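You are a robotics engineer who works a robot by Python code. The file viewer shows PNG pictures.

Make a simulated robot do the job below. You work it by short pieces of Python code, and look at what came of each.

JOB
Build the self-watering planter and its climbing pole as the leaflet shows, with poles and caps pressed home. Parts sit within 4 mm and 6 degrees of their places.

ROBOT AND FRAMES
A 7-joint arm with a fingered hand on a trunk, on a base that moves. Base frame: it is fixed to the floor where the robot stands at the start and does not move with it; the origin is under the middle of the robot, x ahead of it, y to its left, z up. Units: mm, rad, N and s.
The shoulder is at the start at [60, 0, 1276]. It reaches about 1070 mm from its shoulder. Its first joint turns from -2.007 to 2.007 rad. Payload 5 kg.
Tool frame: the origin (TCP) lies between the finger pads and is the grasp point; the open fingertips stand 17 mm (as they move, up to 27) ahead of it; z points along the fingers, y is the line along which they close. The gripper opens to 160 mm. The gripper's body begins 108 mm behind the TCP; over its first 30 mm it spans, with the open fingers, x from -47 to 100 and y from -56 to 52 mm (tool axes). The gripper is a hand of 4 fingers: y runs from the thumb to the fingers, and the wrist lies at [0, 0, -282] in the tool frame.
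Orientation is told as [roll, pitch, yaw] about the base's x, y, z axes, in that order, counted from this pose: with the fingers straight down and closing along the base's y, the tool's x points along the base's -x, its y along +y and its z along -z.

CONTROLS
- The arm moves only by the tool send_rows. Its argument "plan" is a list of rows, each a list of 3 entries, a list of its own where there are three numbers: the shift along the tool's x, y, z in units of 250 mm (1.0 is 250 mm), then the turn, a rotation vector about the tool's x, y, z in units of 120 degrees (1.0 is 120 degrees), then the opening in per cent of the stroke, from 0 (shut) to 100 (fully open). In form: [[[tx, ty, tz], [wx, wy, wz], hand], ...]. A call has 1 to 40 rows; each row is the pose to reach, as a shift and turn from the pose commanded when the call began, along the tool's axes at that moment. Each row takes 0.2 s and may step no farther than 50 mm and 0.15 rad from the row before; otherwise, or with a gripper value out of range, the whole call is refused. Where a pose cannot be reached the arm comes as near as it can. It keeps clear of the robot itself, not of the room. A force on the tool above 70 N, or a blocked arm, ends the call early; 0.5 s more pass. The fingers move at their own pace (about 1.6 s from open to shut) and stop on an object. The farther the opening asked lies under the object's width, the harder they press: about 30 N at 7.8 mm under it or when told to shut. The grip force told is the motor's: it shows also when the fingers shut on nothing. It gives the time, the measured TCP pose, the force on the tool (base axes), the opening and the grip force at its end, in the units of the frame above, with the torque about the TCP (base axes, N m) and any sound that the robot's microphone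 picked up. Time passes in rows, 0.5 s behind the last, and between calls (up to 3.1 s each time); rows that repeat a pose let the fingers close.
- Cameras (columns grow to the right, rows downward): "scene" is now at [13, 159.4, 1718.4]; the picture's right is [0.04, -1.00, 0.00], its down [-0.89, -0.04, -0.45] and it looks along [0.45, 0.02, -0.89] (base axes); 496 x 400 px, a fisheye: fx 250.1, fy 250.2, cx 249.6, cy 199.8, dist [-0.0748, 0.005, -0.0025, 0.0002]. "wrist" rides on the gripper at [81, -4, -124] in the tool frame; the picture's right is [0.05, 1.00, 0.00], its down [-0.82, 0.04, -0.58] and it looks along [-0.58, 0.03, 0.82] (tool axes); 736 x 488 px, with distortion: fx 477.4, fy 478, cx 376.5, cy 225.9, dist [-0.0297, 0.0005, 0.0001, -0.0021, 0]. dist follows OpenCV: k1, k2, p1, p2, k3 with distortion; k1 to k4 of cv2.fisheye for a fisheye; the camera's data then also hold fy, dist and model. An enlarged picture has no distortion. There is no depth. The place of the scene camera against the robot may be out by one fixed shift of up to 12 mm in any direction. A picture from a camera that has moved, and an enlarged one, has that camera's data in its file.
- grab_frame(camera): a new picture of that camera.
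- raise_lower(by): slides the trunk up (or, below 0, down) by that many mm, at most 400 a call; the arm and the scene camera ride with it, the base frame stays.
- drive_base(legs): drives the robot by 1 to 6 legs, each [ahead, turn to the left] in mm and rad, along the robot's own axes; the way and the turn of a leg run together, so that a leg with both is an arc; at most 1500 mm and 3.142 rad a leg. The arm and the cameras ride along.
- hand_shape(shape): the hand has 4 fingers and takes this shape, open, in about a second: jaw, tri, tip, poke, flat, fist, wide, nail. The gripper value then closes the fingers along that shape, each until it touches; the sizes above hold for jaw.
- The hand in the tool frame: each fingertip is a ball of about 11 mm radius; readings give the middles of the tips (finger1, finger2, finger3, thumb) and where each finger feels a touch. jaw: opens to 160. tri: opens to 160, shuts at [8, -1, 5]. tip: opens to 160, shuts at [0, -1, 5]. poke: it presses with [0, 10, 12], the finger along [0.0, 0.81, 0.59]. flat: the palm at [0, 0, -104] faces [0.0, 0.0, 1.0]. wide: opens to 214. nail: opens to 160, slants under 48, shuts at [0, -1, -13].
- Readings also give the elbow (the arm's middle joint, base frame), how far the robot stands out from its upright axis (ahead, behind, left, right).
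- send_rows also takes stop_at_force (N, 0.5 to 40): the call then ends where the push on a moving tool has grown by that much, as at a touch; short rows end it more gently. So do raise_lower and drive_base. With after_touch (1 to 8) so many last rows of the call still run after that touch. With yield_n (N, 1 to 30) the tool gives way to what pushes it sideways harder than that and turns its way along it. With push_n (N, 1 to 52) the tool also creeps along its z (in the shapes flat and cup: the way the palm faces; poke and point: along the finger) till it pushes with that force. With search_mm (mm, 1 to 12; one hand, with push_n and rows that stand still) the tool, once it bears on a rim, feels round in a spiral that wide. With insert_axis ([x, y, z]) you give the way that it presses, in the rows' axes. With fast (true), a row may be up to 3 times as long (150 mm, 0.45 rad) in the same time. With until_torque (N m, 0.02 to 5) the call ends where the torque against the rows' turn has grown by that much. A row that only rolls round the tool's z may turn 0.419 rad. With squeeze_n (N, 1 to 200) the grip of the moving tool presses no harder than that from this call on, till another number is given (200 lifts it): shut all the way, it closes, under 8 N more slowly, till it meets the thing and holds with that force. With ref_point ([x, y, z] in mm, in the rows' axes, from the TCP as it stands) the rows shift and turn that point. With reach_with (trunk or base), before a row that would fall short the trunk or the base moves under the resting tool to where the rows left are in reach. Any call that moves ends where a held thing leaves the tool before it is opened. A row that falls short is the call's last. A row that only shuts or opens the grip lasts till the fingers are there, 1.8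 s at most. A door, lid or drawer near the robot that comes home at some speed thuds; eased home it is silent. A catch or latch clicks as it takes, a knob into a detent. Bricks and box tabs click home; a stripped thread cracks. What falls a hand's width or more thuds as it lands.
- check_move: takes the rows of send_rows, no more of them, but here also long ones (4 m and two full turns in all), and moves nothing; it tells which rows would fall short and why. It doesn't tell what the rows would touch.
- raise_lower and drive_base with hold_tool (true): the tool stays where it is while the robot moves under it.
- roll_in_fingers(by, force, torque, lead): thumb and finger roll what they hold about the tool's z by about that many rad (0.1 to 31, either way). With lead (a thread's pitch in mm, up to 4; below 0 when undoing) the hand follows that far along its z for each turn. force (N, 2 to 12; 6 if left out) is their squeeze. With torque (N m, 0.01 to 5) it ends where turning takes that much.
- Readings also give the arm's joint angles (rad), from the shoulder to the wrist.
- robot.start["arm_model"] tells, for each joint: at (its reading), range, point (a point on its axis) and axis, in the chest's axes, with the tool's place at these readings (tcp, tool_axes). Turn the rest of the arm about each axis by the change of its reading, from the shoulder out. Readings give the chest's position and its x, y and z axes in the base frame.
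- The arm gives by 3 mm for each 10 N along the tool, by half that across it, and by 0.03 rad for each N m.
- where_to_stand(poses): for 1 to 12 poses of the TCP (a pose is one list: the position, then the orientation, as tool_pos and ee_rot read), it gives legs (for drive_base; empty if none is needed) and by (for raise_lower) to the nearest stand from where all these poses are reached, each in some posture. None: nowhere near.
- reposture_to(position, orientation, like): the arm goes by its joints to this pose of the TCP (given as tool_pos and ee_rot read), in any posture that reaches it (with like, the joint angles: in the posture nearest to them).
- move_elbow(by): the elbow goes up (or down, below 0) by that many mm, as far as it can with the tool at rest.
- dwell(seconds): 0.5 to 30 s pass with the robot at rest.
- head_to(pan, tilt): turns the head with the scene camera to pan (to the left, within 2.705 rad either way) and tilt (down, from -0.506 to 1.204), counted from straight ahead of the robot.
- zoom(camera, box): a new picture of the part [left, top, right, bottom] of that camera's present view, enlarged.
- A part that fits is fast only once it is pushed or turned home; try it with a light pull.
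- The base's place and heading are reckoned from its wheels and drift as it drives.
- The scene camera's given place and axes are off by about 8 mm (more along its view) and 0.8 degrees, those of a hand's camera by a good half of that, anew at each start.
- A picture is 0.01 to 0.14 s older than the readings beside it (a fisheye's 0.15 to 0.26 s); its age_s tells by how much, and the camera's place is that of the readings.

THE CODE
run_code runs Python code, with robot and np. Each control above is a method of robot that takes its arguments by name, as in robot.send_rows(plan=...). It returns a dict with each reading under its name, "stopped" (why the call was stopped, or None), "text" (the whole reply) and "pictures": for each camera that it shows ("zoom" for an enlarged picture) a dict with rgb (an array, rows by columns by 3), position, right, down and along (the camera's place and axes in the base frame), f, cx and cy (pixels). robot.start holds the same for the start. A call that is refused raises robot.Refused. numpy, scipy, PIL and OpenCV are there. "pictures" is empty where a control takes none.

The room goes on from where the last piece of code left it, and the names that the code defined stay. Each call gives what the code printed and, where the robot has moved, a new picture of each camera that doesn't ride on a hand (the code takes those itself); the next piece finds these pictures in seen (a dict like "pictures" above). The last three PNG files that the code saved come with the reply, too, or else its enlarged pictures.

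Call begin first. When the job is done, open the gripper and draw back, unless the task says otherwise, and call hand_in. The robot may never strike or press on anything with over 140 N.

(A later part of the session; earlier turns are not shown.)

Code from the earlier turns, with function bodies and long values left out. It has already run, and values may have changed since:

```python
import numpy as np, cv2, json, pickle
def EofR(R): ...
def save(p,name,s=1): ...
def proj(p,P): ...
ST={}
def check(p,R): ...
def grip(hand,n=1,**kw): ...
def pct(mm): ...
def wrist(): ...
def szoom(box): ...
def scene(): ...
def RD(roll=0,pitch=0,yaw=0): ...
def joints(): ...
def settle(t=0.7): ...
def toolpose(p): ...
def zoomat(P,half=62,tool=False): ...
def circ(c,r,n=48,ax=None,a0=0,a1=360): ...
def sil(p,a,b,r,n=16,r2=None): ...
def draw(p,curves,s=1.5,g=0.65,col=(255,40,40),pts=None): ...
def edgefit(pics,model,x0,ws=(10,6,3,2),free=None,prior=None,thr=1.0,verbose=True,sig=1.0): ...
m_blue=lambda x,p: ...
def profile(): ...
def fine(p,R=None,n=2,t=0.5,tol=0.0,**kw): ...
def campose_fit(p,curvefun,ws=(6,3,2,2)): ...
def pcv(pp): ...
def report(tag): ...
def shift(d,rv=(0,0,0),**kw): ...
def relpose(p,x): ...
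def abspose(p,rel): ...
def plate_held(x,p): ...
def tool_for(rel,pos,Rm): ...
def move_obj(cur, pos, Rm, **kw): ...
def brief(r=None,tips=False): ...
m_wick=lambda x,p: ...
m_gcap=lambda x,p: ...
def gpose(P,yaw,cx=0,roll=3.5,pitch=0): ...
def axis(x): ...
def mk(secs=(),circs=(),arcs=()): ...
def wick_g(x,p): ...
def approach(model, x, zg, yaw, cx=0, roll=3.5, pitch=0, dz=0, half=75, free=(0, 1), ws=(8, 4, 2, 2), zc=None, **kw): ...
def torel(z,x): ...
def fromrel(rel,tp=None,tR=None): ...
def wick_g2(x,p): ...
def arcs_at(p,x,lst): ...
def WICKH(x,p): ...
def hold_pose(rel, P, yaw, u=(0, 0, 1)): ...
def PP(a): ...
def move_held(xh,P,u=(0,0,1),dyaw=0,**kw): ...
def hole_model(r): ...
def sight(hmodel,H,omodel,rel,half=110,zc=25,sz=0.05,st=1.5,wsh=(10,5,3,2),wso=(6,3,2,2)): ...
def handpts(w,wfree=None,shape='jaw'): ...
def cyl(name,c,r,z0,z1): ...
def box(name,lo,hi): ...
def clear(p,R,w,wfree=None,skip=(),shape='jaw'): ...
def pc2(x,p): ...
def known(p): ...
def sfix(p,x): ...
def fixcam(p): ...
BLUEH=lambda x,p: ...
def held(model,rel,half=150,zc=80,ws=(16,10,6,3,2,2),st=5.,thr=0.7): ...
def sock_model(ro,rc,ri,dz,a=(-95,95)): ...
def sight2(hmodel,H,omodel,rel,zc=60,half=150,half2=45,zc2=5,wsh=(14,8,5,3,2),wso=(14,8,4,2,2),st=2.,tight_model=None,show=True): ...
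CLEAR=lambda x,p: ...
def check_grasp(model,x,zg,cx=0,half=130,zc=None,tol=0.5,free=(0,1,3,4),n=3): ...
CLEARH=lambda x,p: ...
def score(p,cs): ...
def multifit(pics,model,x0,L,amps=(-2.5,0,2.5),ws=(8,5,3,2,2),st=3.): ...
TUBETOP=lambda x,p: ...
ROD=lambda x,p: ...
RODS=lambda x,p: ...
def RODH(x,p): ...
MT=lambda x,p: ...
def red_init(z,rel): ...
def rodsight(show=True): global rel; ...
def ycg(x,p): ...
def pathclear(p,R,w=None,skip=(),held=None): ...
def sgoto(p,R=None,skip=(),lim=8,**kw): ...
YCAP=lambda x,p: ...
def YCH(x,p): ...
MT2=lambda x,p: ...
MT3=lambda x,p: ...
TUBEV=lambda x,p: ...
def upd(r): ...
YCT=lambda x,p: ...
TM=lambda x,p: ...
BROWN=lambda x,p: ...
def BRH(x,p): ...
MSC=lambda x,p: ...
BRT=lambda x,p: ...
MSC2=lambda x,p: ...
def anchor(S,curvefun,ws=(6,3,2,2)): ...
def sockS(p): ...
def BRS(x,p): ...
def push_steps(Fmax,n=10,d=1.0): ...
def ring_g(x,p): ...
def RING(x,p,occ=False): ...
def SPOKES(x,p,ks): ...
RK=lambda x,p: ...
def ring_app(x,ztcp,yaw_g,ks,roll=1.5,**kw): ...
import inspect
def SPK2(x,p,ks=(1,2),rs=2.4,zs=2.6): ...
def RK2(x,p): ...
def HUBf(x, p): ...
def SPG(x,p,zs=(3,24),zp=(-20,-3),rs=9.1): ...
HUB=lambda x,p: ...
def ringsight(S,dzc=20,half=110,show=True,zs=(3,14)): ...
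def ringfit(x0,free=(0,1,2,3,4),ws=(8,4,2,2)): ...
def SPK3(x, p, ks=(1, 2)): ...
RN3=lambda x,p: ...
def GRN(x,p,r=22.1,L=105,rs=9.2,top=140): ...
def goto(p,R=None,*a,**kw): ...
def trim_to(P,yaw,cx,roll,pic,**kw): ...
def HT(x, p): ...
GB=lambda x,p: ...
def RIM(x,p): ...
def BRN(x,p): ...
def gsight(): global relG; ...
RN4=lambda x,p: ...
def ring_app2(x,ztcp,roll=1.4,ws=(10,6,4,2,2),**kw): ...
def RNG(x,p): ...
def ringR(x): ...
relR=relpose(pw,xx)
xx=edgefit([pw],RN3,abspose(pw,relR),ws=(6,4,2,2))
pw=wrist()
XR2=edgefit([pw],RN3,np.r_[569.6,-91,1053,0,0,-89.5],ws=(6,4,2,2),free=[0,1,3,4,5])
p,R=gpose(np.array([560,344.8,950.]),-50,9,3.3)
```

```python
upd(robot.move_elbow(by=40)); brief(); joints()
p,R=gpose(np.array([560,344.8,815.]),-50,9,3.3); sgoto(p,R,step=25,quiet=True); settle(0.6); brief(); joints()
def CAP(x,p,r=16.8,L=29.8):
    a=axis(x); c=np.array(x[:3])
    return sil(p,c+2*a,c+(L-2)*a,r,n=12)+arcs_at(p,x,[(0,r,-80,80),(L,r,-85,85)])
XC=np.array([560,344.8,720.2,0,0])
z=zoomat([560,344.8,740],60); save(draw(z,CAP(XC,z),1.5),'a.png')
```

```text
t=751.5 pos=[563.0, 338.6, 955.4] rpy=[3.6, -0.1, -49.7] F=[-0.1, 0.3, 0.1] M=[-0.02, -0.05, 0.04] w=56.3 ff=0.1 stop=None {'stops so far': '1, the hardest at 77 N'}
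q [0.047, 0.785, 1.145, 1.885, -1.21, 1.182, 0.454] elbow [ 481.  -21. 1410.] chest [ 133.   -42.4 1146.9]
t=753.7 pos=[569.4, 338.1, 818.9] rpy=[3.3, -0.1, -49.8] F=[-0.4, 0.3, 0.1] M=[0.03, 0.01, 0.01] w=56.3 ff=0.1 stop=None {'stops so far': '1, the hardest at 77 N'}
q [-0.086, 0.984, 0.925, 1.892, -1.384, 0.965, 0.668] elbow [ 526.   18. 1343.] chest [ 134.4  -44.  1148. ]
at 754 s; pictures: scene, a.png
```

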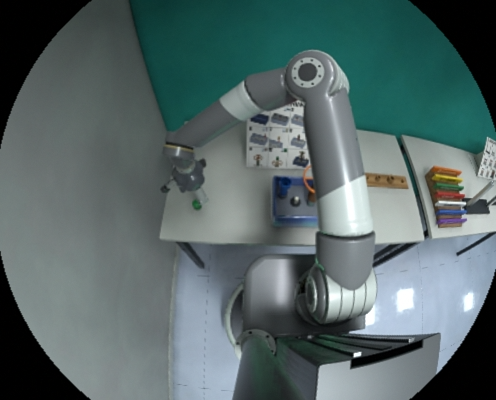

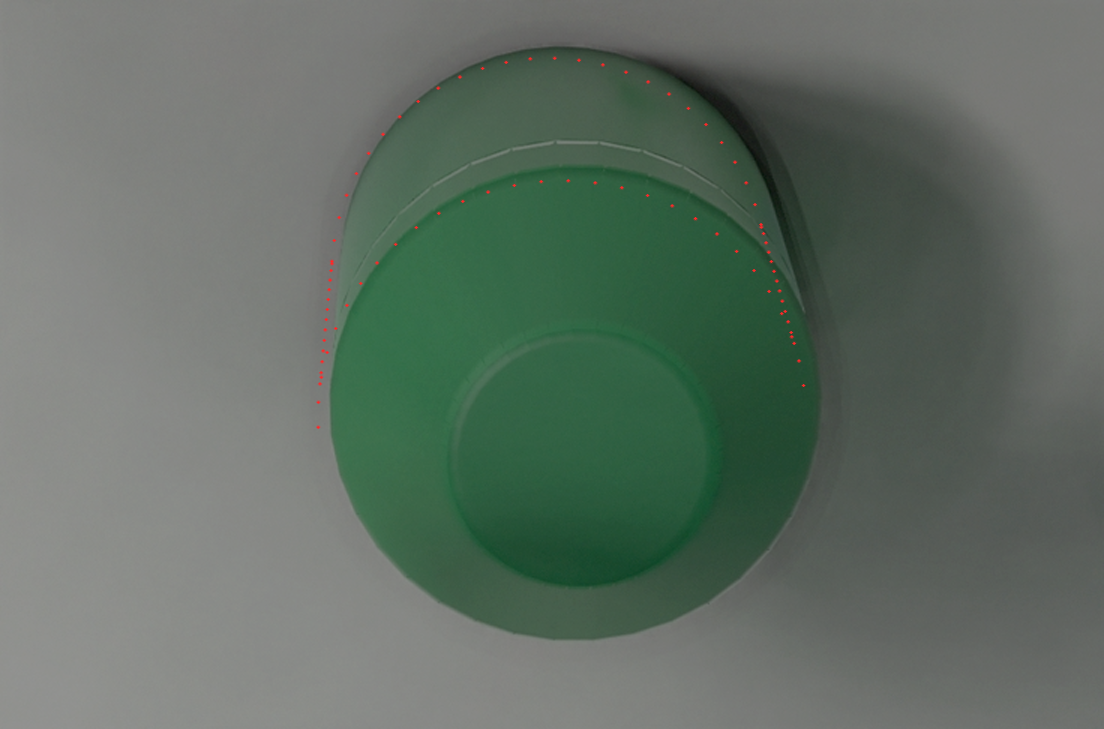

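```python
def CAP(x,p,r=16.9,L=29.8):
    a=axis(x[:5]); c=np.array(x[:3])
    return sil(p,c+2*a,c+(L-2)*a,r,n=12)+arcs_at(p,x[:5],[(0,r,-80,80),(L,r,-85,85),(L,r,100,260)])
x7=edgefit([z],lambda x,p:CAP(x,p,x[5],x[6]),np.r_[XC+[0,1,0,0,0],16.8,29.8],ws=(20,12,6,3,2),free=[0,1,5,6],thr=0.5)
XC=x7[:5].copy(); RC,LC=x7[5:]; CP=lambda x,p:CAP(x,p,RC,LC)
trim_to([XC[0],XC[1],768],-50,9,3.3,z,step=15,ok=True); joints()
z=zoomat([560,344.8,740],80); XC=edgefit([z],CP,XC,ws=(20,12,6,3,2),free=[0,1],thr=0.5)
trim_to([XC[0],XC[1],739.5],-50,9,3.3,z,step=4,stop_at_force=3); joints()
z=zoomat([560,344.8,740],110); XC=edgefit([z],CP,XC,ws=(14,8,4,2,2),free=[0,1],thr=0.5)
tp,tR=toolpose(z); print('axis in tool',tR.T@(np.r_[XC[:2],739.5]-tp))
save(draw(z,CP(XC,z),1.5),'a.png')
```

```text
fit [560.22, 345.94, 720.2, 0.0, 0.0, 16.95, 29.33] med 0.38 n ['108/109']
 move [ -3.4   0.4 -46. ]
t=755.4 pos=[565.3, 340.1, 773.7] rpy=[3.3, 0.2, -50.1] F=[-0.2, -0.2, -0.2] M=[-0.03, -0.01, 0.0] w=56.3 ff=0.1 stop=None {'stops so far': '1, the hardest at 77 N'}
q [-0.136, 1.052, 0.85, 1.876, -1.442, 0.892, 0.752] elbow [ 536.   33. 1317.] chest [ 134.2  -44.1 1148. ]
fit [561.05, 346.48, 720.2, 0.0, 0.0] med 0.96 n ['97/109']
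 move [  1.   -1.  -29.7]
t=757.8 pos=[565.6, 337.7, 744.1] rpy=[3.3, 0.2, -50.1] F=[-0.1, -0.1, 0.0] M=[0.03, 0.01, -0.01] w=56.3 ff=0.1 stop=None {'stops so far': '1, the hardest at 77 N'}
q [-0.155, 1.105, 0.813, 1.857, -1.487, 0.86, 0.791] elbow [ 543.   38. 1296.] chest [ 133.4  -42.3 1147.5]
fit [559.88, 345.46, 720.2, 0.0, 0.0] med 0.79 n ['97/109']
axis in tool [9.37 0.36 4.5 ]
at 758 s; pictures: scene, a.png
```

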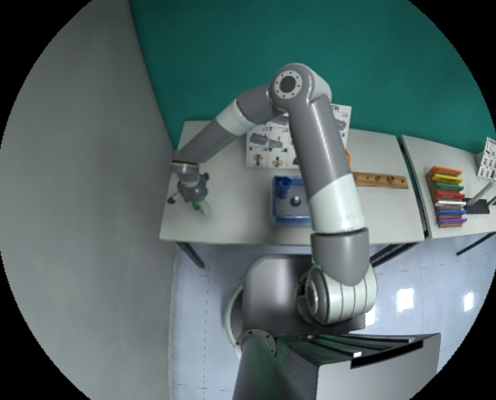

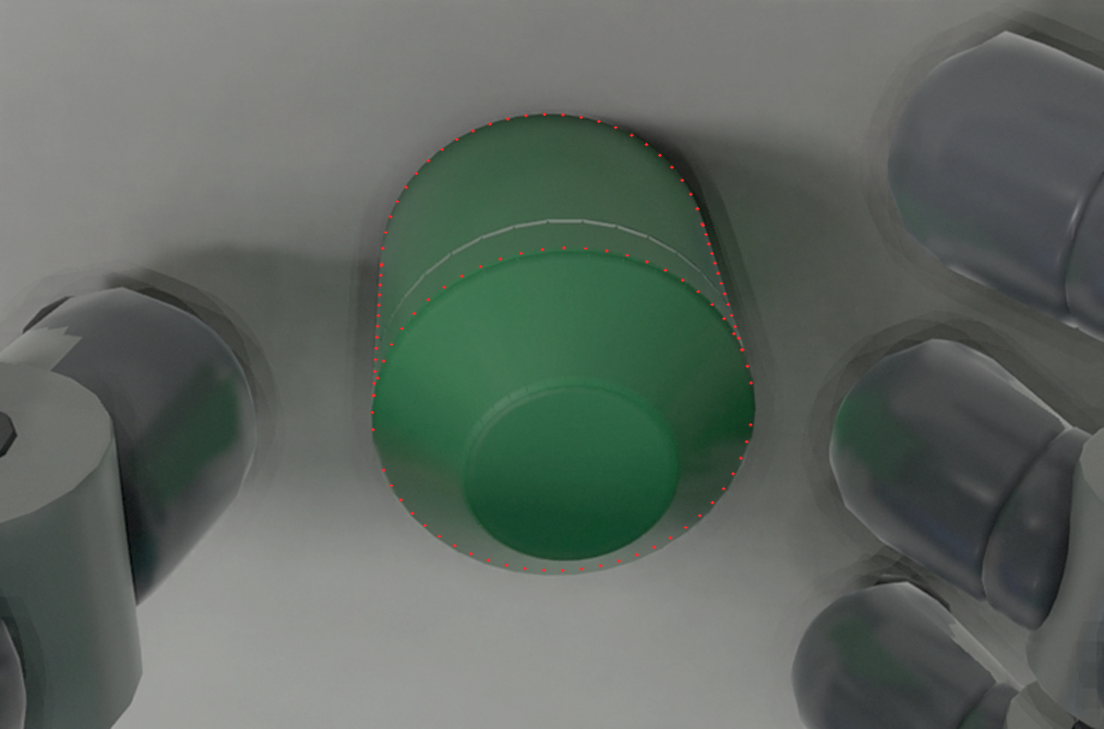

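```python
LC=30.0
grip(pct(38),n=3); 
grip(pct(5),n=4,squeeze_n=14); settle(1.0); brief(tips=True)
z=zoomat([560,344.8,740],110); xc=edgefit([z],CP,XC,ws=(18,12,8,4,2,2),free=[0,1,3,4],thr=0.5)
relC=torel(z,xc); print(relC)
save(draw(z,CP(xc,z),1.5),'a.png')
```

```text
t=759.3 pos=[565.7, 337.6, 744.1] rpy=[3.3, 0.2, -50.1] F=[-0.0, -0.3, 0.3] M=[0.01, -0.03, 0.0] w=38.0 ff=0.1 stop=None tips=[[30.0, 29.7, 6.2], [0.5, 29.0, 6.2], [-30.3, 30.0, 6.2], [-0.2, -31.7, 4.5]] {'stops so far': '1, the hardest at 77 N'}
t=760.9 pos=[565.8, 337.6, 744.2] rpy=[3.4, 0.2, -50.1] F=[-0.2, 0.0, 0.2] M=[0.02, -0.01, 0.05] w=21.7 ff=13.5 stop=None tips=[[30.4, 17.6, 5.2], [0.7, 25.0, 7.1], [-29.5, 15.0, 3.7], [0.3, -21.6, 2.4]] {'touch': [[24.5, 11.4, 3.1], [1.5, 18.0, 5.6], None, [2.3, -12.1, 3.2]], 'stops so far': '1, the hardest at 77 N'}
t=761.9 pos=[565.7, 337.6, 744.2] rpy=[3.4, 0.2, -50.1] F=[0.3, 0.2, 0.4] M=[0.03, -0.02, 0.02] w=21.7 ff=13.9 stop=None tips=[[30.4, 17.6, 5.2], [0.7, 25.0, 7.1], [-29.5, 15.0, 3.7], [0.3, -21.6, 2.4]] {'touch': [[24.6, 12.7, 4.1], [2.8, 18.4, 6.3], None, [1.8, -12.5, 4.6]], 'stops so far': '1, the hardest at 77 N'}
fit [561.22, 345.87, 720.2, -2.22, 4.21] med 0.84 n ['84/109']
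(array([ 8.87,  0.48, 23.93]), array([ 0.08,  0.08, -0.99]))
at 762 s; pictures: scene, a.png
```

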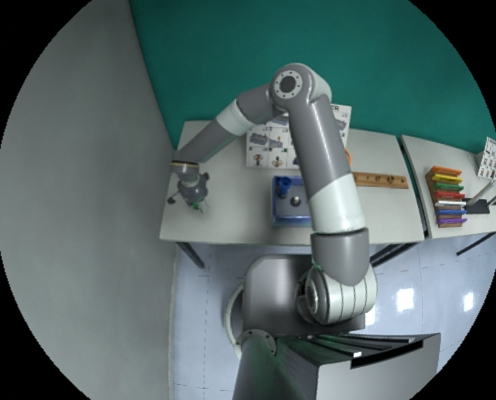

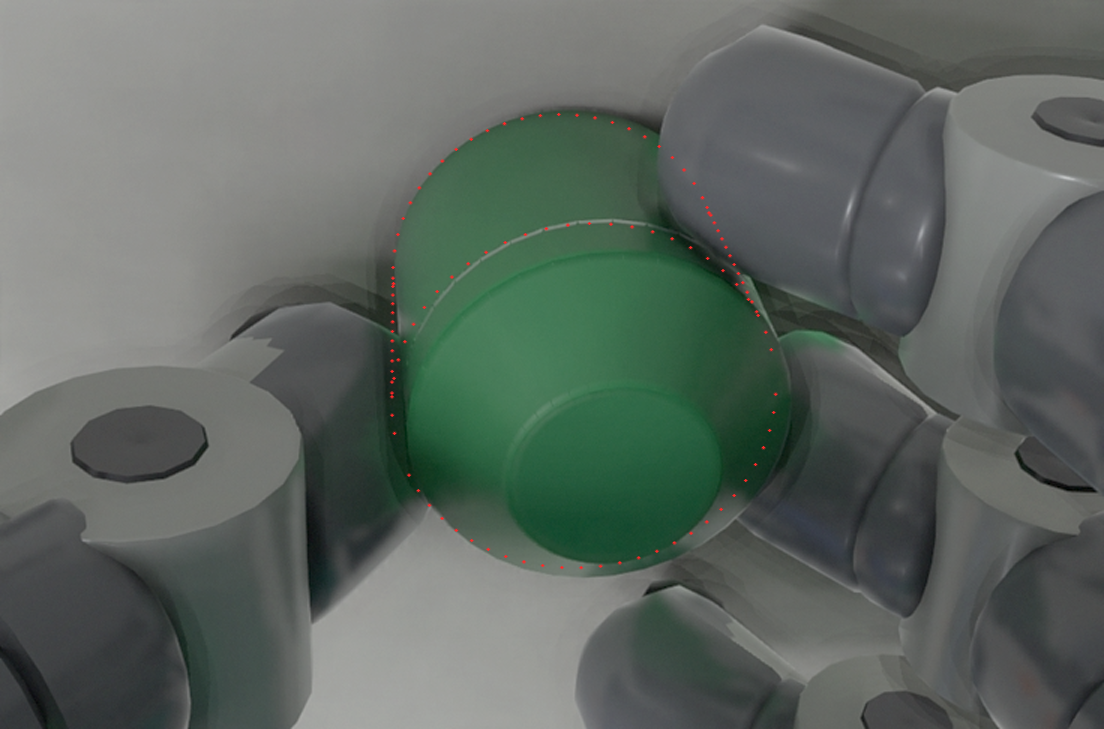

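```python
goto(ST['p']+[0,0,10],ST['R'],step=4,quiet=True)
goto(ST['p']+[0,0,50],ST['R'],step=15,quiet=True); settle(1.5); brief(tips=True)
def CAP2(x,p,q=None):
    q=QC if q is None else q; zs,L,rt,zt=q; r=16.95
    a=axis(x[:5]); c=np.array(x[:3])
    sl=sil(p,c+2*a,c+20*a,r,n=12); sl=sorted(sl,key=lambda s:proj(p,s[0])[0][0])[:1]
    return sl+arcs_at(p,x[:5],[(0,r,-25,80),(zs,r,-35,70),(L,r,-50,70),(L,r,120,270),(zt,rt,-80,80),(zt,rt,100,260)])
QC=np.array([24.3,30,8.8,38])
z=zoomat(fromrel(relC)[:3]+[0,0,20],110); tp,tR=toolpose(z)
rel0=(np.array([9.2,0.7,23.9]),np.array([0.0,0.105,-0.994])); x0=fromrel(rel0,tp,tR)
save(draw(z,CAP2(x0,z),1.5),'a.png')
```

```text
t=765.5 pos=[565.1, 339.4, 803.8] rpy=[3.3, 0.2, -50.2] F=[0.0, -0.1, -0.1] M=[-0.03, 0.03, 0.01] w=21.2 ff=14.0 stop=None tips=[[30.4, 17.6, 5.2], [0.7, 25.0, 7.1], [-29.5, 15.0, 3.7], [-0.2, -21.9, 3.6]] {'touch': [[23.9, 12.2, 4.4], [2.8, 17.3, 6.0], None, [2.0, -13.5, 5.4]], 'stops so far': '1, the hardest at 77 N'}
at 766 s; pictures: scene, a.png
```

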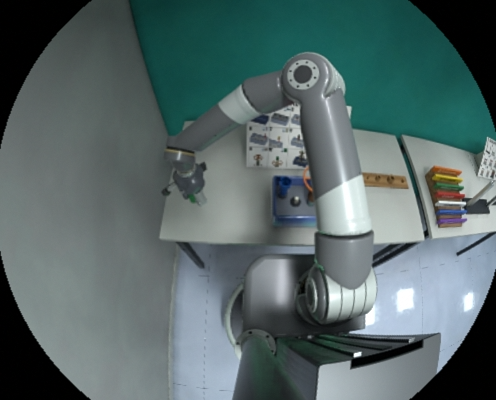

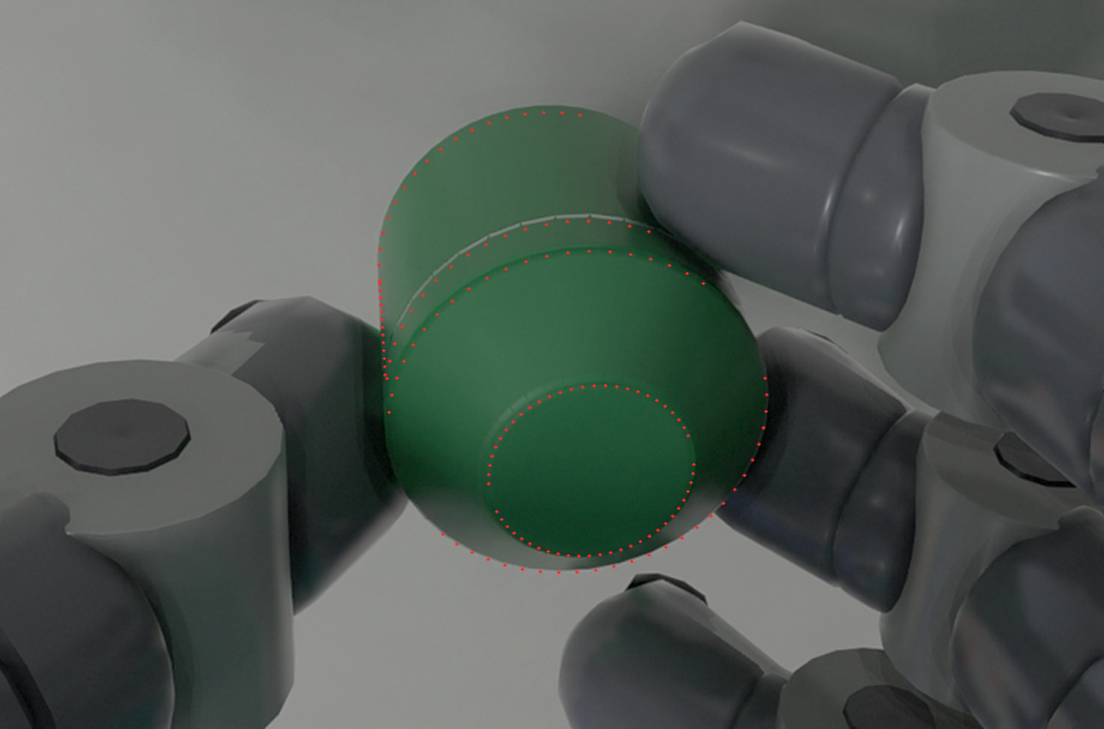

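```python
x9=edgefit([z],lambda x,p:CAP2(x,p,x[5:]),np.r_[x0,QC],ws=(7,5,3,2,2),free=[0,1,3,4,5,7,8],thr=0.5,prior=lambda y:(y[5:]-QC)/1.0)
QC=x9[5:].copy(); relC=torel(z,x9[:5]); print(relC)
save(draw(z,CAP2(x9[:5],z),1.5),'a.png')
p,R=hold_pose(relC,[569.6,-91.2,1125],-60); print(p,np.degrees(EofR(R)),check(p,R)[:30])
goto([560,330,1000],ST['R'],step=35,quiet=True); joints()
goto([560,200,1160],R,step=35,quiet=True); joints()
goto(p+[0,0,8],R,step=30,quiet=True); settle(0.7); brief(tips=True); joints()
pw=wrist(); save(pw,'b.png',1.5)
```

```text
fit [560.57, 348.31, 779.88, 2.22, 1.12, 24.72, 30.0, 9.12, 38.44] med 0.28 n ['141/150']
(array([ 9.89,  0.56, 23.89]), array([-0.01,  0.1 , -0.99]))
[ 571.91 -101.1  1148.79] [  5.74  -0.39 -60.02] every row is in reach
fingerti
q [0.11, 0.702, 1.206, 1.883, -1.127, 1.237, 0.374] elbow [ 458.  -37. 1433.] chest [ 133.5  -42.4 1147.9]
q [0.888, 0.428, 1.782, 1.943, -0.906, 1.463, 0.098] elbow [ 320. -137. 1504.] chest [ 133.8  -42.5 1147.8]
t=772.3 pos=[571.7, -102.2, 1159.9] rpy=[5.7, -0.9, -59.9] F=[0.1, -0.1, -0.4] M=[0.01, -0.0, 0.01] w=20.5 ff=14.2 stop=None tips=[[30.4, 17.6, 5.2], [-0.3, 23.8, 5.6], [-29.5, 15.0, 3.7], [-0.1, -23.2, 4.0]] {'touch': [[23.3, 10.9, 5.1], [1.8, 17.2, 5.6], None, [1.5, -12.1, 5.2]], 'stops so far': '1, the hardest at 77 N'}
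q [1.676, 0.782, 2.049, 2.08, -1.211, 1.691, -0.463] elbow [ 202. -305. 1433.] chest [ 133.5  -42.7 1147.9]
at 772 s; pictures: scene, a.png, b.png
```

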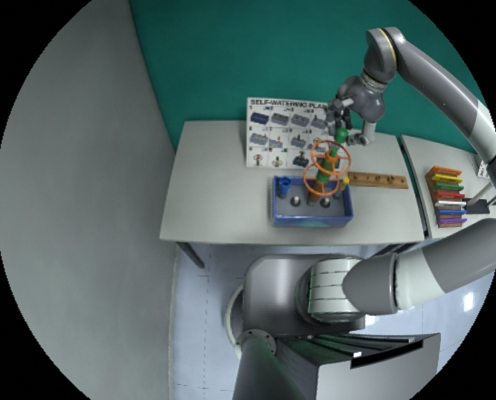

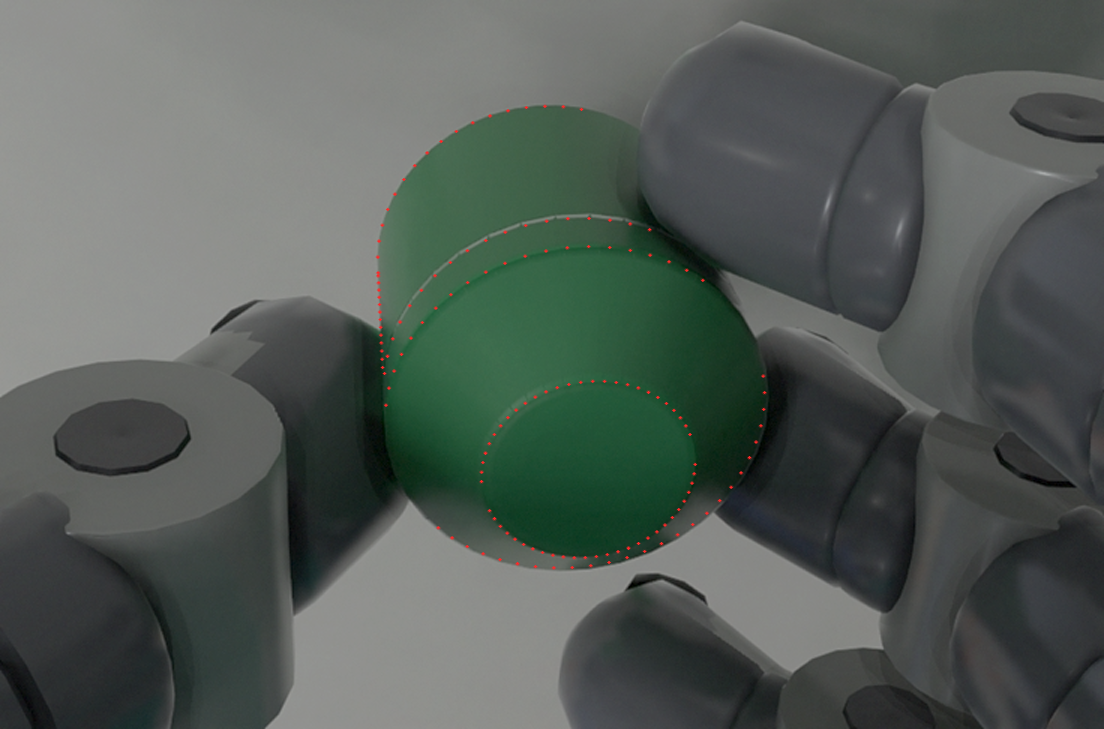

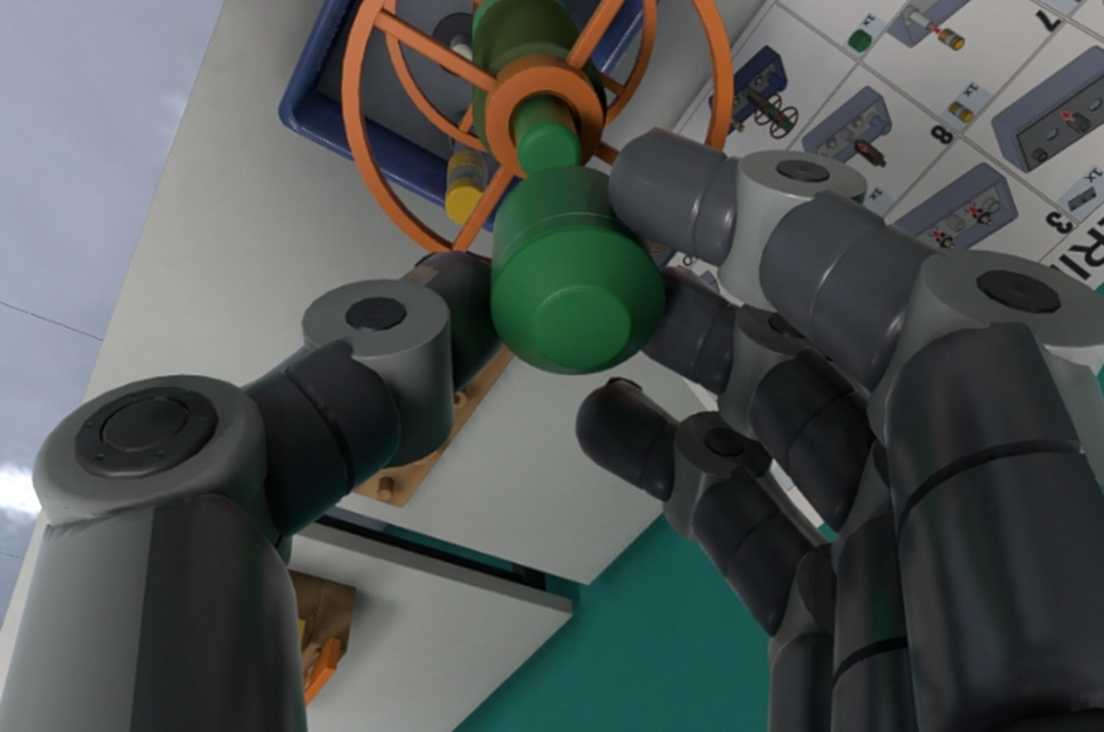

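```python
def SPT(x,p):
    c=np.array(x[:3]);I=np.eye(3); v=p['position']-c; a=np.degrees(np.arctan2(v[1],v[0]))
    return sil(p,c+[0,0,17],c+[0,0,31],9.2,n=10)+[circ(c+[0,0,33.5],9.2,16,I,a-75,a+75)]
def csight(H,spig=True,half=125,show=True):
    global relC
    z=zoomat(np.array(H)+[0,0,45 if spig else 25],half); tp,tR=toolpose(z); x0=fromrel(relC,tp,tR)
    xc=edgefit([z],CAP2,x0,ws=(7,5,3,2,2),free=[0,1,3,4],thr=0.5,prior=lambda y:(y[3:5]-x0[3:5])/3); relC=torel(z,xc)
    ht=edgefit([z],HT if spig else HT2,H,ws=(14,8,4,2,2),free=[0,1],thr=0.7); cs=(HT if spig else HT2)(ht,z)
    print('  cap-hub',(xc[:3]-ht).round(2),'tilt',xc[3:5].round(1),'rel',relC[0].round(2),relC[1].round(3))
    sp=None
    if spig:
        sp=edgefit([z],SPT,ht,ws=(6,4,2,2),free=[0,1],thr=0.7); cs+=SPT(sp,z); print('  spigot-hub',(sp-ht).round(2))
    if show: save(draw(z,CAP2(xc,z)+cs,1.5),'a.png')
    return xc,ht,sp,tp
def HT2(x,p):
    c=np.array(x[:3]);I=np.eye(3); v=p['position']-c; a=np.degrees(np.arctan2(v[1],v[0]))
    return [circ(c+[0,0,14],18,30,I,a-60,a+70),circ(c+[0,0,5.4],56.5,16,I,a+45,a+78),circ(c+[0,0,5.4],56.5,16,I,a-78,a-45),circ(c+[0,0,5.4],61.5,12,I,a+82,a+110)]
xc,ht,sp,tp=csight(np.array([569.6,-91.2,1053.]))
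sc=scene(); u,v=proj(sc,[569,-91,1110])[0]; sz=szoom([u-36,v-36,u+40,v+40]); save(sz,'b.png',1.8)
```

```text
fit [568.97, -91.57, 1136.24, -1.24, -0.48] med 0.57 n ['123/150']
fit [568.83, -90.83, 1053.0] med 0.58 n ['55/56']
  cap-hub [ 0.14 -0.74 83.24] tilt [-1.2 -0.5] rel [ 9.95  0.49 23.89] [-0.01  0.08 -1.  ]
fit [569.42, -91.83, 1053.0] med 0.14 n ['39/39']
  spigot-hub [ 0.6 -1.   0. ]
at 772 s; pictures: a.png, b.png
```

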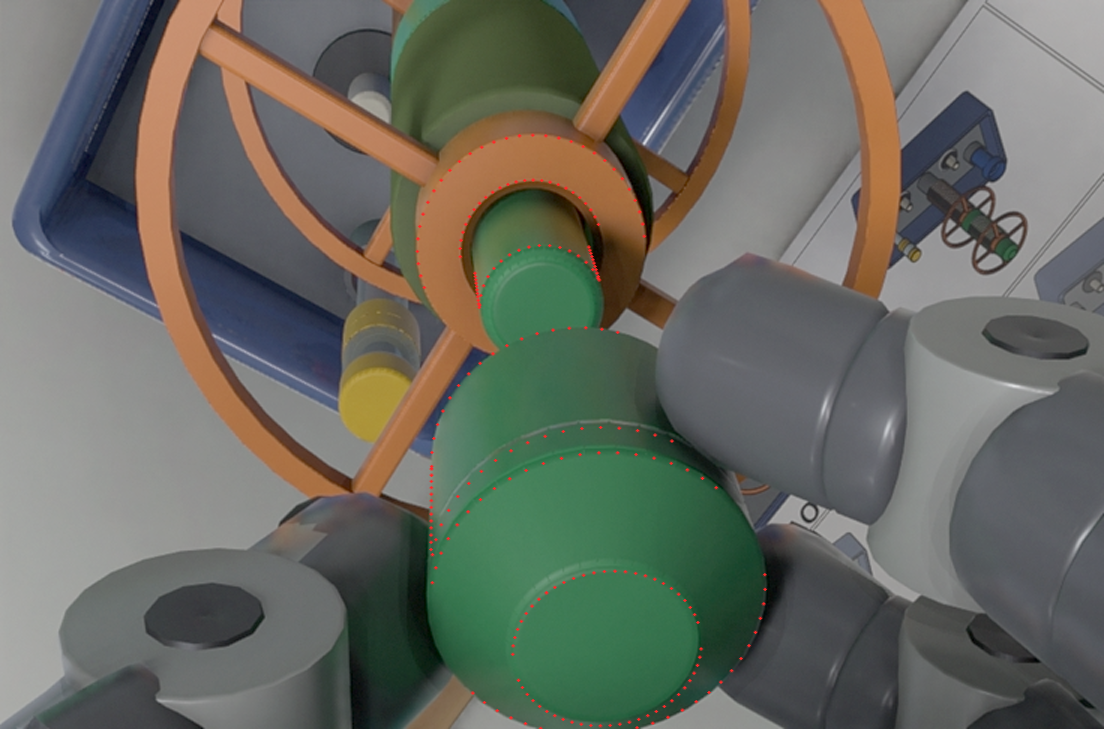

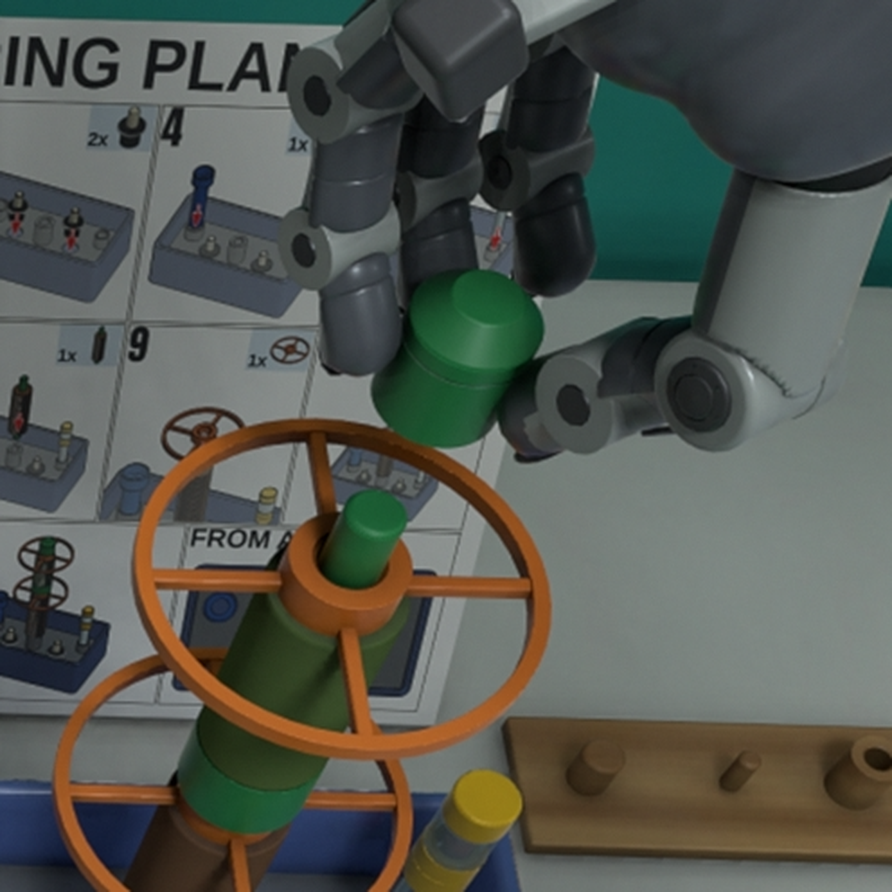

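```python
def capfit():
    global relC
    z=zoomat(fromrel(relC)[:3]+[0,0,20],95); tp,tR=toolpose(z); x0=fromrel(relC,tp,tR)
    xc=edgefit([z],CAP2,x0,ws=(12,8,5,3,2,2),free=[0,1,3,4],thr=0.4,prior=lambda y:(y[3:5]-x0[3:5])/5); relC=torel(z,xc); print('  rel',relC[0].round(2),relC[1].round(3))
    save(draw(z,CAP2(xc,z),1.2),'b.png'); return xc,z
xc,z=capfit(); OFF=np.array([0.25,-0.4])
move_held(xc,np.r_[ht[:2]+OFF,1096],tp=toolpose(z)[0],step=8,stop_at_force=3); settle(0.6); brief()
xc,z=capfit()
xc,ht,sp,tp=csight(ht,spig=False)
```

```text
fit [569.08, -91.7, 1136.24, -2.22, 0.06] med 0.43 n ['137/150']
  rel [ 9.77  0.51 23.89] [ 0.01  0.07 -1.  ]
t=775.0 pos=[574.1, -100.2, 1119.6] rpy=[3.8, 0.3, -59.9] F=[0.0, 0.1, -0.3] M=[0.03, -0.01, 0.0] w=20.5 ff=14.5 stop=None {'stops so far': '1, the hardest at 77 N'}
fit [570.94, -90.45, 1096.13, -0.05, -0.02] med 0.34 n ['137/150']
  rel [ 9.73  0.44 23.89] [ 0.01  0.07 -1.  ]
fit [570.91, -90.41, 1096.13, -0.06, -0.05] med 0.29 n ['140/150']
fit [569.05, -90.65, 1053.0] med 0.51 n ['71/78']
  cap-hub [ 1.86  0.25 43.13] tilt [-0.1 -0. ] rel [ 9.79  0.43 23.89] [ 0.01  0.07 -1.  ]
at 775 s; pictures: scene, b.png, a.png
```

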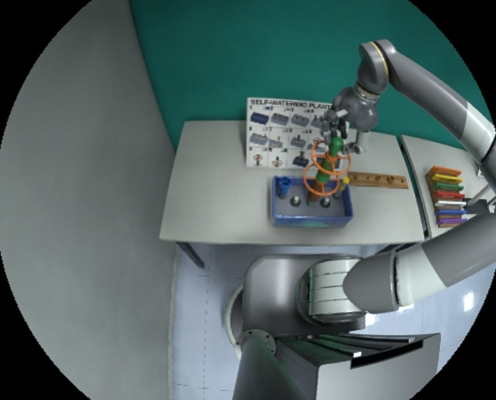

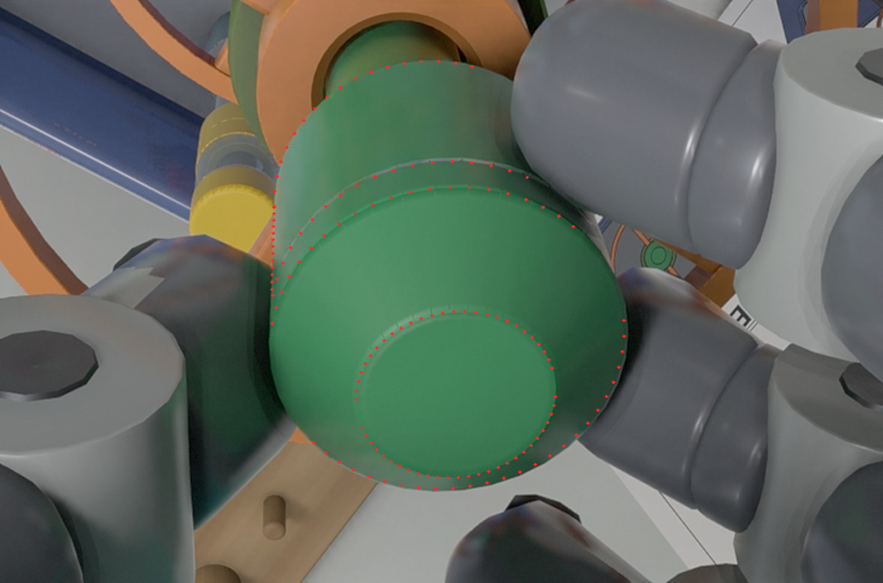

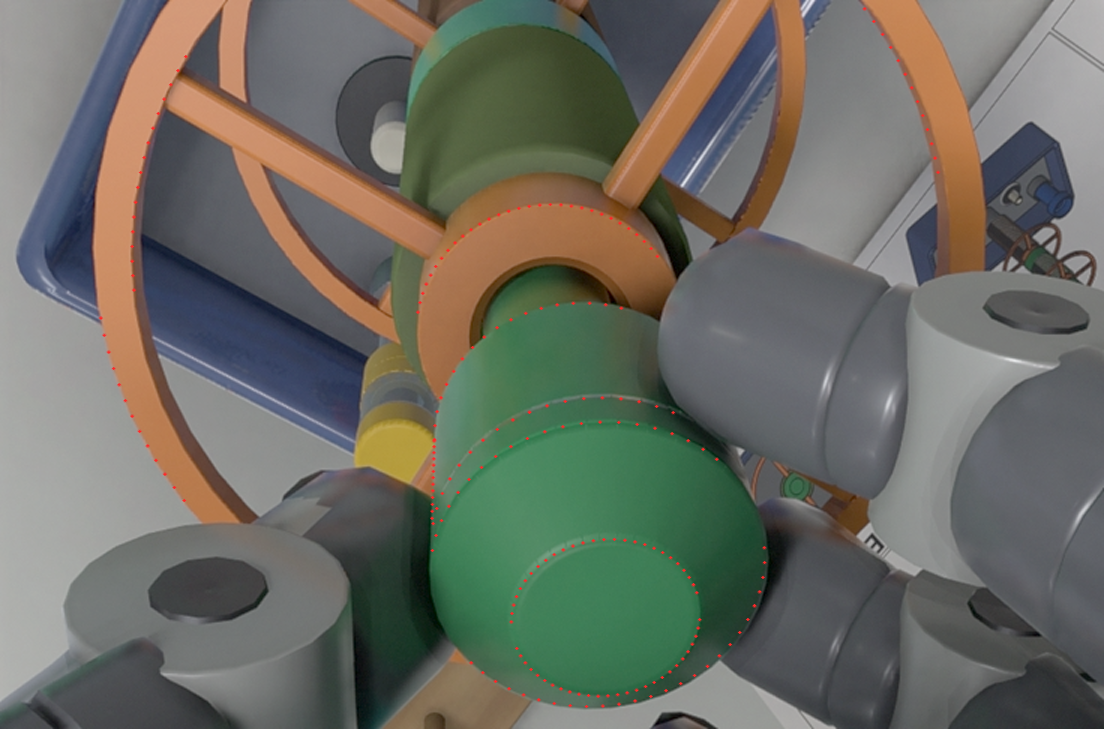

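```python
for k in range(3):
    d=ht[:2]+OFF-xc[:2]
    if np.linalg.norm(d)<0.6: break
    shift([d[0]*0.85,d[1]*0.85,-1.3]); settle(0.5); brief()
    xc,ht,sp,tp=csight(ht,spig=False,show=False)
d=ht[:2]+OFF-xc[:2]; print(d)
if np.linalg.norm(d)<1.0:
    r=goto(ST['p']+[d[0],d[1],1080-xc[2]],ST['R'],step=2,quiet=True,stop_at_force=3); brief(); settle(0.5); brief(tips=True)
xc,ht,sp,tp=csight(ht,spig=False)
```

```text
t=775.9 pos=[573.7, -100.4, 1119.4] rpy=[3.8, 0.3, -59.9] F=[-0.1, 0.3, -0.6] M=[-0.03, -0.02, 0.01] w=20.5 ff=13.8 stop=None {'stops so far': '1, the hardest at 77 N'}
fit [570.45, -91.13, 1095.48, -0.09, -0.05] med 0.34 n ['142/150']
fit [569.53, -90.49, 1053.0] med 0.61 n ['71/78']
  cap-hub [ 0.93 -0.64 42.48] tilt [-0.1 -0.1] rel [ 9.79  0.44 23.89] [ 0.01  0.07 -1.  ]
t=776.8 pos=[571.3, -101.8, 1117.3] rpy=[3.8, 0.3, -59.9] F=[0.1, -0.0, 0.0] M=[0.02, -0.02, -0.03] w=20.5 ff=13.3 stop=None {'stops so far': '1, the hardest at 77 N'}
fit [569.16, -91.76, 1093.38, -0.15, -0.09] med 0.32 n ['139/150']
fit [569.25, -90.47, 1053.0] med 0.47 n ['72/78']
  cap-hub [-0.09 -1.29 40.38] tilt [-0.2 -0.1] rel [ 9.8   0.46 23.89] [ 0.01  0.07 -1.  ]
t=777.7 pos=[571.0, -102.2, 1116.8] rpy=[3.8, 0.3, -59.9] F=[-0.0, -0.1, -0.3] M=[0.01, -0.0, -0.02] w=20.5 ff=13.8 stop=None {'stops so far': '1, the hardest at 77 N'}
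fit [568.44, -92.09, 1092.8, -0.07, -0.05] med 0.3 n ['141/150']
fit [568.41, -91.24, 1053.0] med 0.53 n ['69/78']
  cap-hub [ 0.03 -0.85 39.8 ] tilt [-0.1 -0.1] rel [ 9.79  0.46 23.89] [ 0.01  0.07 -1.  ]
[0.22 0.45]
t=779.4 pos=[571.3, -100.0, 1102.3] rpy=[4.0, 0.3, -59.9] F=[-0.2, 0.3, 0.0] M=[0.0, 0.01, 0.06] w=20.5 ff=14.0 stop=None {'stops so far': '1, the hardest at 77 N'}
t=779.9 pos=[571.4, -100.0, 1102.4] rpy=[3.8, 0.3, -59.9] F=[0.2, -0.6, 0.3] M=[0.01, -0.03, -0.02] w=20.4 ff=13.8 stop=None tips=[[30.4, 17.6, 5.2], [-0.3, 23.8, 5.6], [-29.5, 15.0, 3.7], [-0.1, -23.2, 4.0]] {'touch': [[24.1, 10.6, 4.6], [1.7, 16.9, 6.5], None, [3.0, -13.4, 4.3]], 'stops so far': '1, the hardest at 77 N'}
fit [569.39, -90.25, 1078.76, -0.43, 0.49] med 0.33 n ['138/150']
fit [569.21, -89.87, 1053.0] med 0.36 n ['66/78']
  cap-hub [ 0.17 -0.39 25.76] tilt [-0.4  0.5] rel [ 9.55  0.39 23.88] [ 0.02  0.07 -1.  ]
at 780 s; pictures: scene, a.png
```

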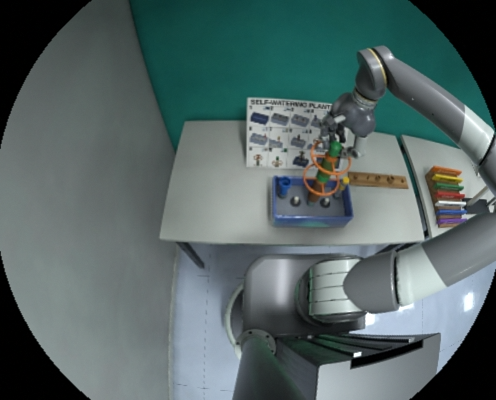

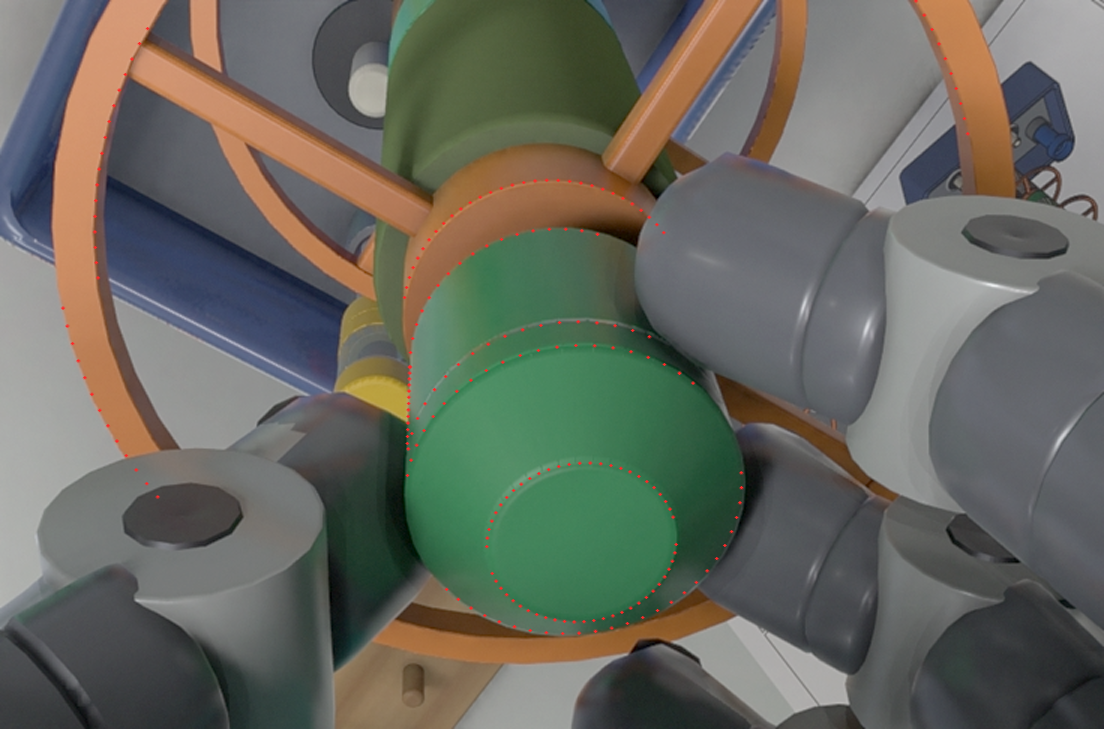

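```python
r=goto(ST['p']+[0.1,-0.3,-15],ST['R'],step=1.5,quiet=True,stop_at_force=3.5); settle(0.5); brief(tips=True)
xc,ht,sp,tp=csight(ht,spig=False)
```

```text
t=782.7 pos=[571.8, -100.7, 1092.4] rpy=[4.0, 0.4, -59.9] F=[-0.1, -0.3, 2.3] M=[-0.02, 0.05, 0.04] w=20.5 ff=14.2 stop=stopped in row 11: the force on the tool changed by as much as was asked; the commanded pose now lies on the row's line, as far along as the tool got {'stops so far': '1, the hardest at 77 N'}
t=783.2 pos=[571.8, -100.7, 1092.4] rpy=[4.0, 0.4, -59.9] F=[-0.2, -0.1, 1.5] M=[-0.03, 0.01, -0.04] w=20.5 ff=13.9 stop=None tips=[[30.4, 17.6, 5.2], [-0.3, 23.8, 5.6], [-29.5, 15.0, 3.7], [-0.1, -23.2, 4.0]] {'touch': [[23.7, 11.1, 4.5], [2.1, 16.1, 5.2], None, [2.3, -12.5, 5.0]], 'stops so far': '1, the hardest at 77 N'}
fit [569.64, -90.69, 1068.14, 0.01, 0.15] med 0.32 n ['141/150']
fit [569.58, -91.51, 1053.0] med 0.93 n ['54/78']
  cap-hub [ 0.06  0.82 15.14] tilt [0.  0.2] rel [ 9.63  0.26 23.87] [ 0.01  0.07 -1.  ]
at 783 s; pictures: scene, a.png
```

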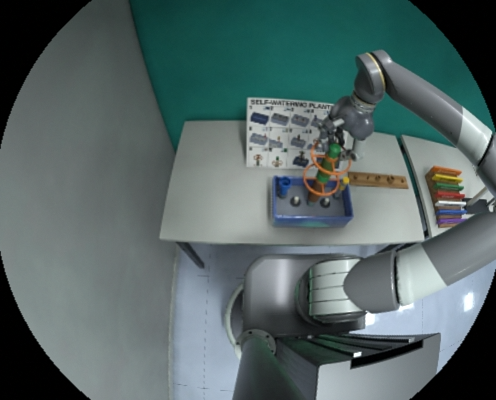

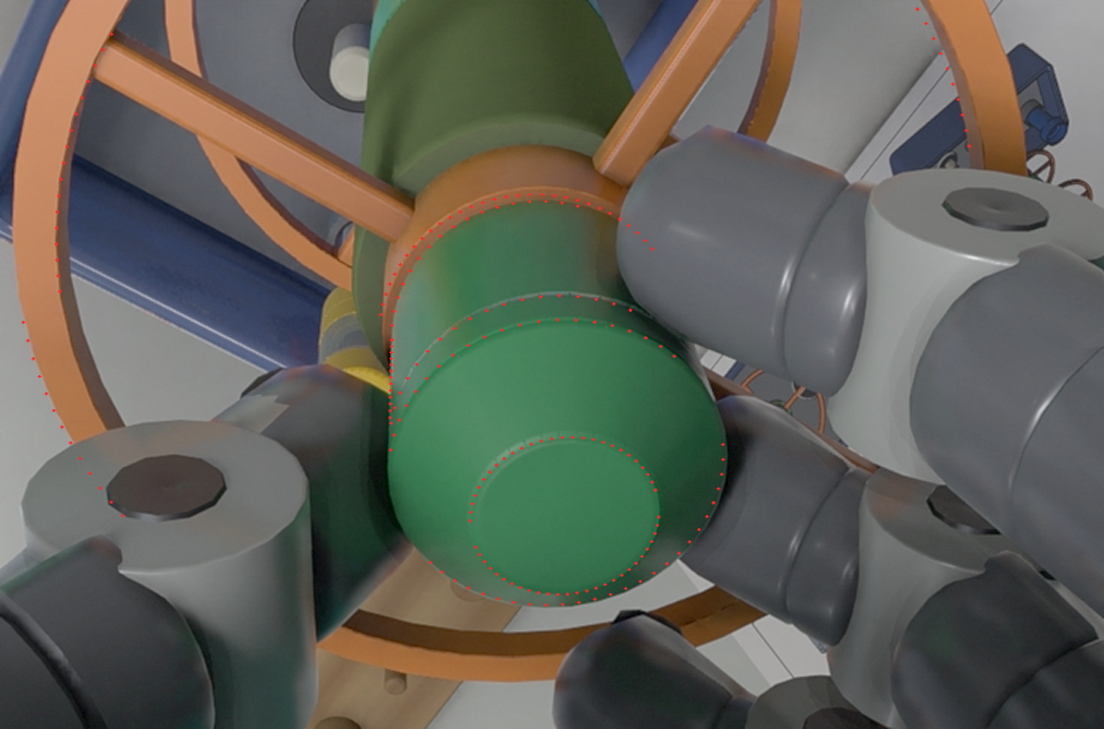

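```python
n=push_steps(8,n=7,d=1.0); brief(tips=True)
xc,ht,sp,tp=csight(ht,spig=False)
```

```text
t=784.1 pos=[571.7, -100.7, 1092.2] rpy=[3.8, 0.3, -60.0] F=[0.3, -0.2, 2.6] M=[-0.0, 0.03, 0.0] w=20.9 ff=14.0 stop=None {'stops so far': '1, the hardest at 77 N'}
t=785.1 pos=[571.7, -100.7, 1091.9] rpy=[3.9, 0.5, -60.0] F=[-0.3, 0.2, 5.0] M=[-0.02, 0.04, -0.02] w=21.1 ff=14.0 stop=None {'stops so far': '1, the hardest at 77 N'}
t=786.0 pos=[572.4, -99.0, 1091.9] rpy=[3.9, 0.3, -59.9] F=[0.2, -1.6, 8.3] M=[-0.01, 0.04, -0.02] w=21.1 ff=14.2 stop=None {'stops so far': '1, the hardest at 77 N'}
t=786.0 pos=[572.4, -99.0, 1091.9] rpy=[3.9, 0.3, -59.9] F=[0.2, -1.6, 8.3] M=[-0.01, 0.04, -0.02] w=21.1 ff=14.2 stop=None tips=[[30.5, 17.2, 5.0], [-0.3, 23.8, 5.6], [-29.5, 15.0, 3.7], [-0.1, -23.2, 4.0]] {'touch': [[24.3, 11.5, 4.3], [2.0, 17.3, 6.7], None, [1.3, -12.6, 4.6]], 'stops so far': '1, the hardest at 77 N'}
fit [569.44, -90.64, 1067.9, 0.36, 0.52] med 0.53 n ['134/150']
fit [569.38, -91.5, 1053.0] med 1.07 n ['55/78']
  cap-hub [ 0.07  0.86 14.9 ] tilt [0.4 0.5] rel [ 9.03  0.2  23.87] [ 0.01  0.08 -1.  ]
at 786 s; pictures: scene, a.png
```

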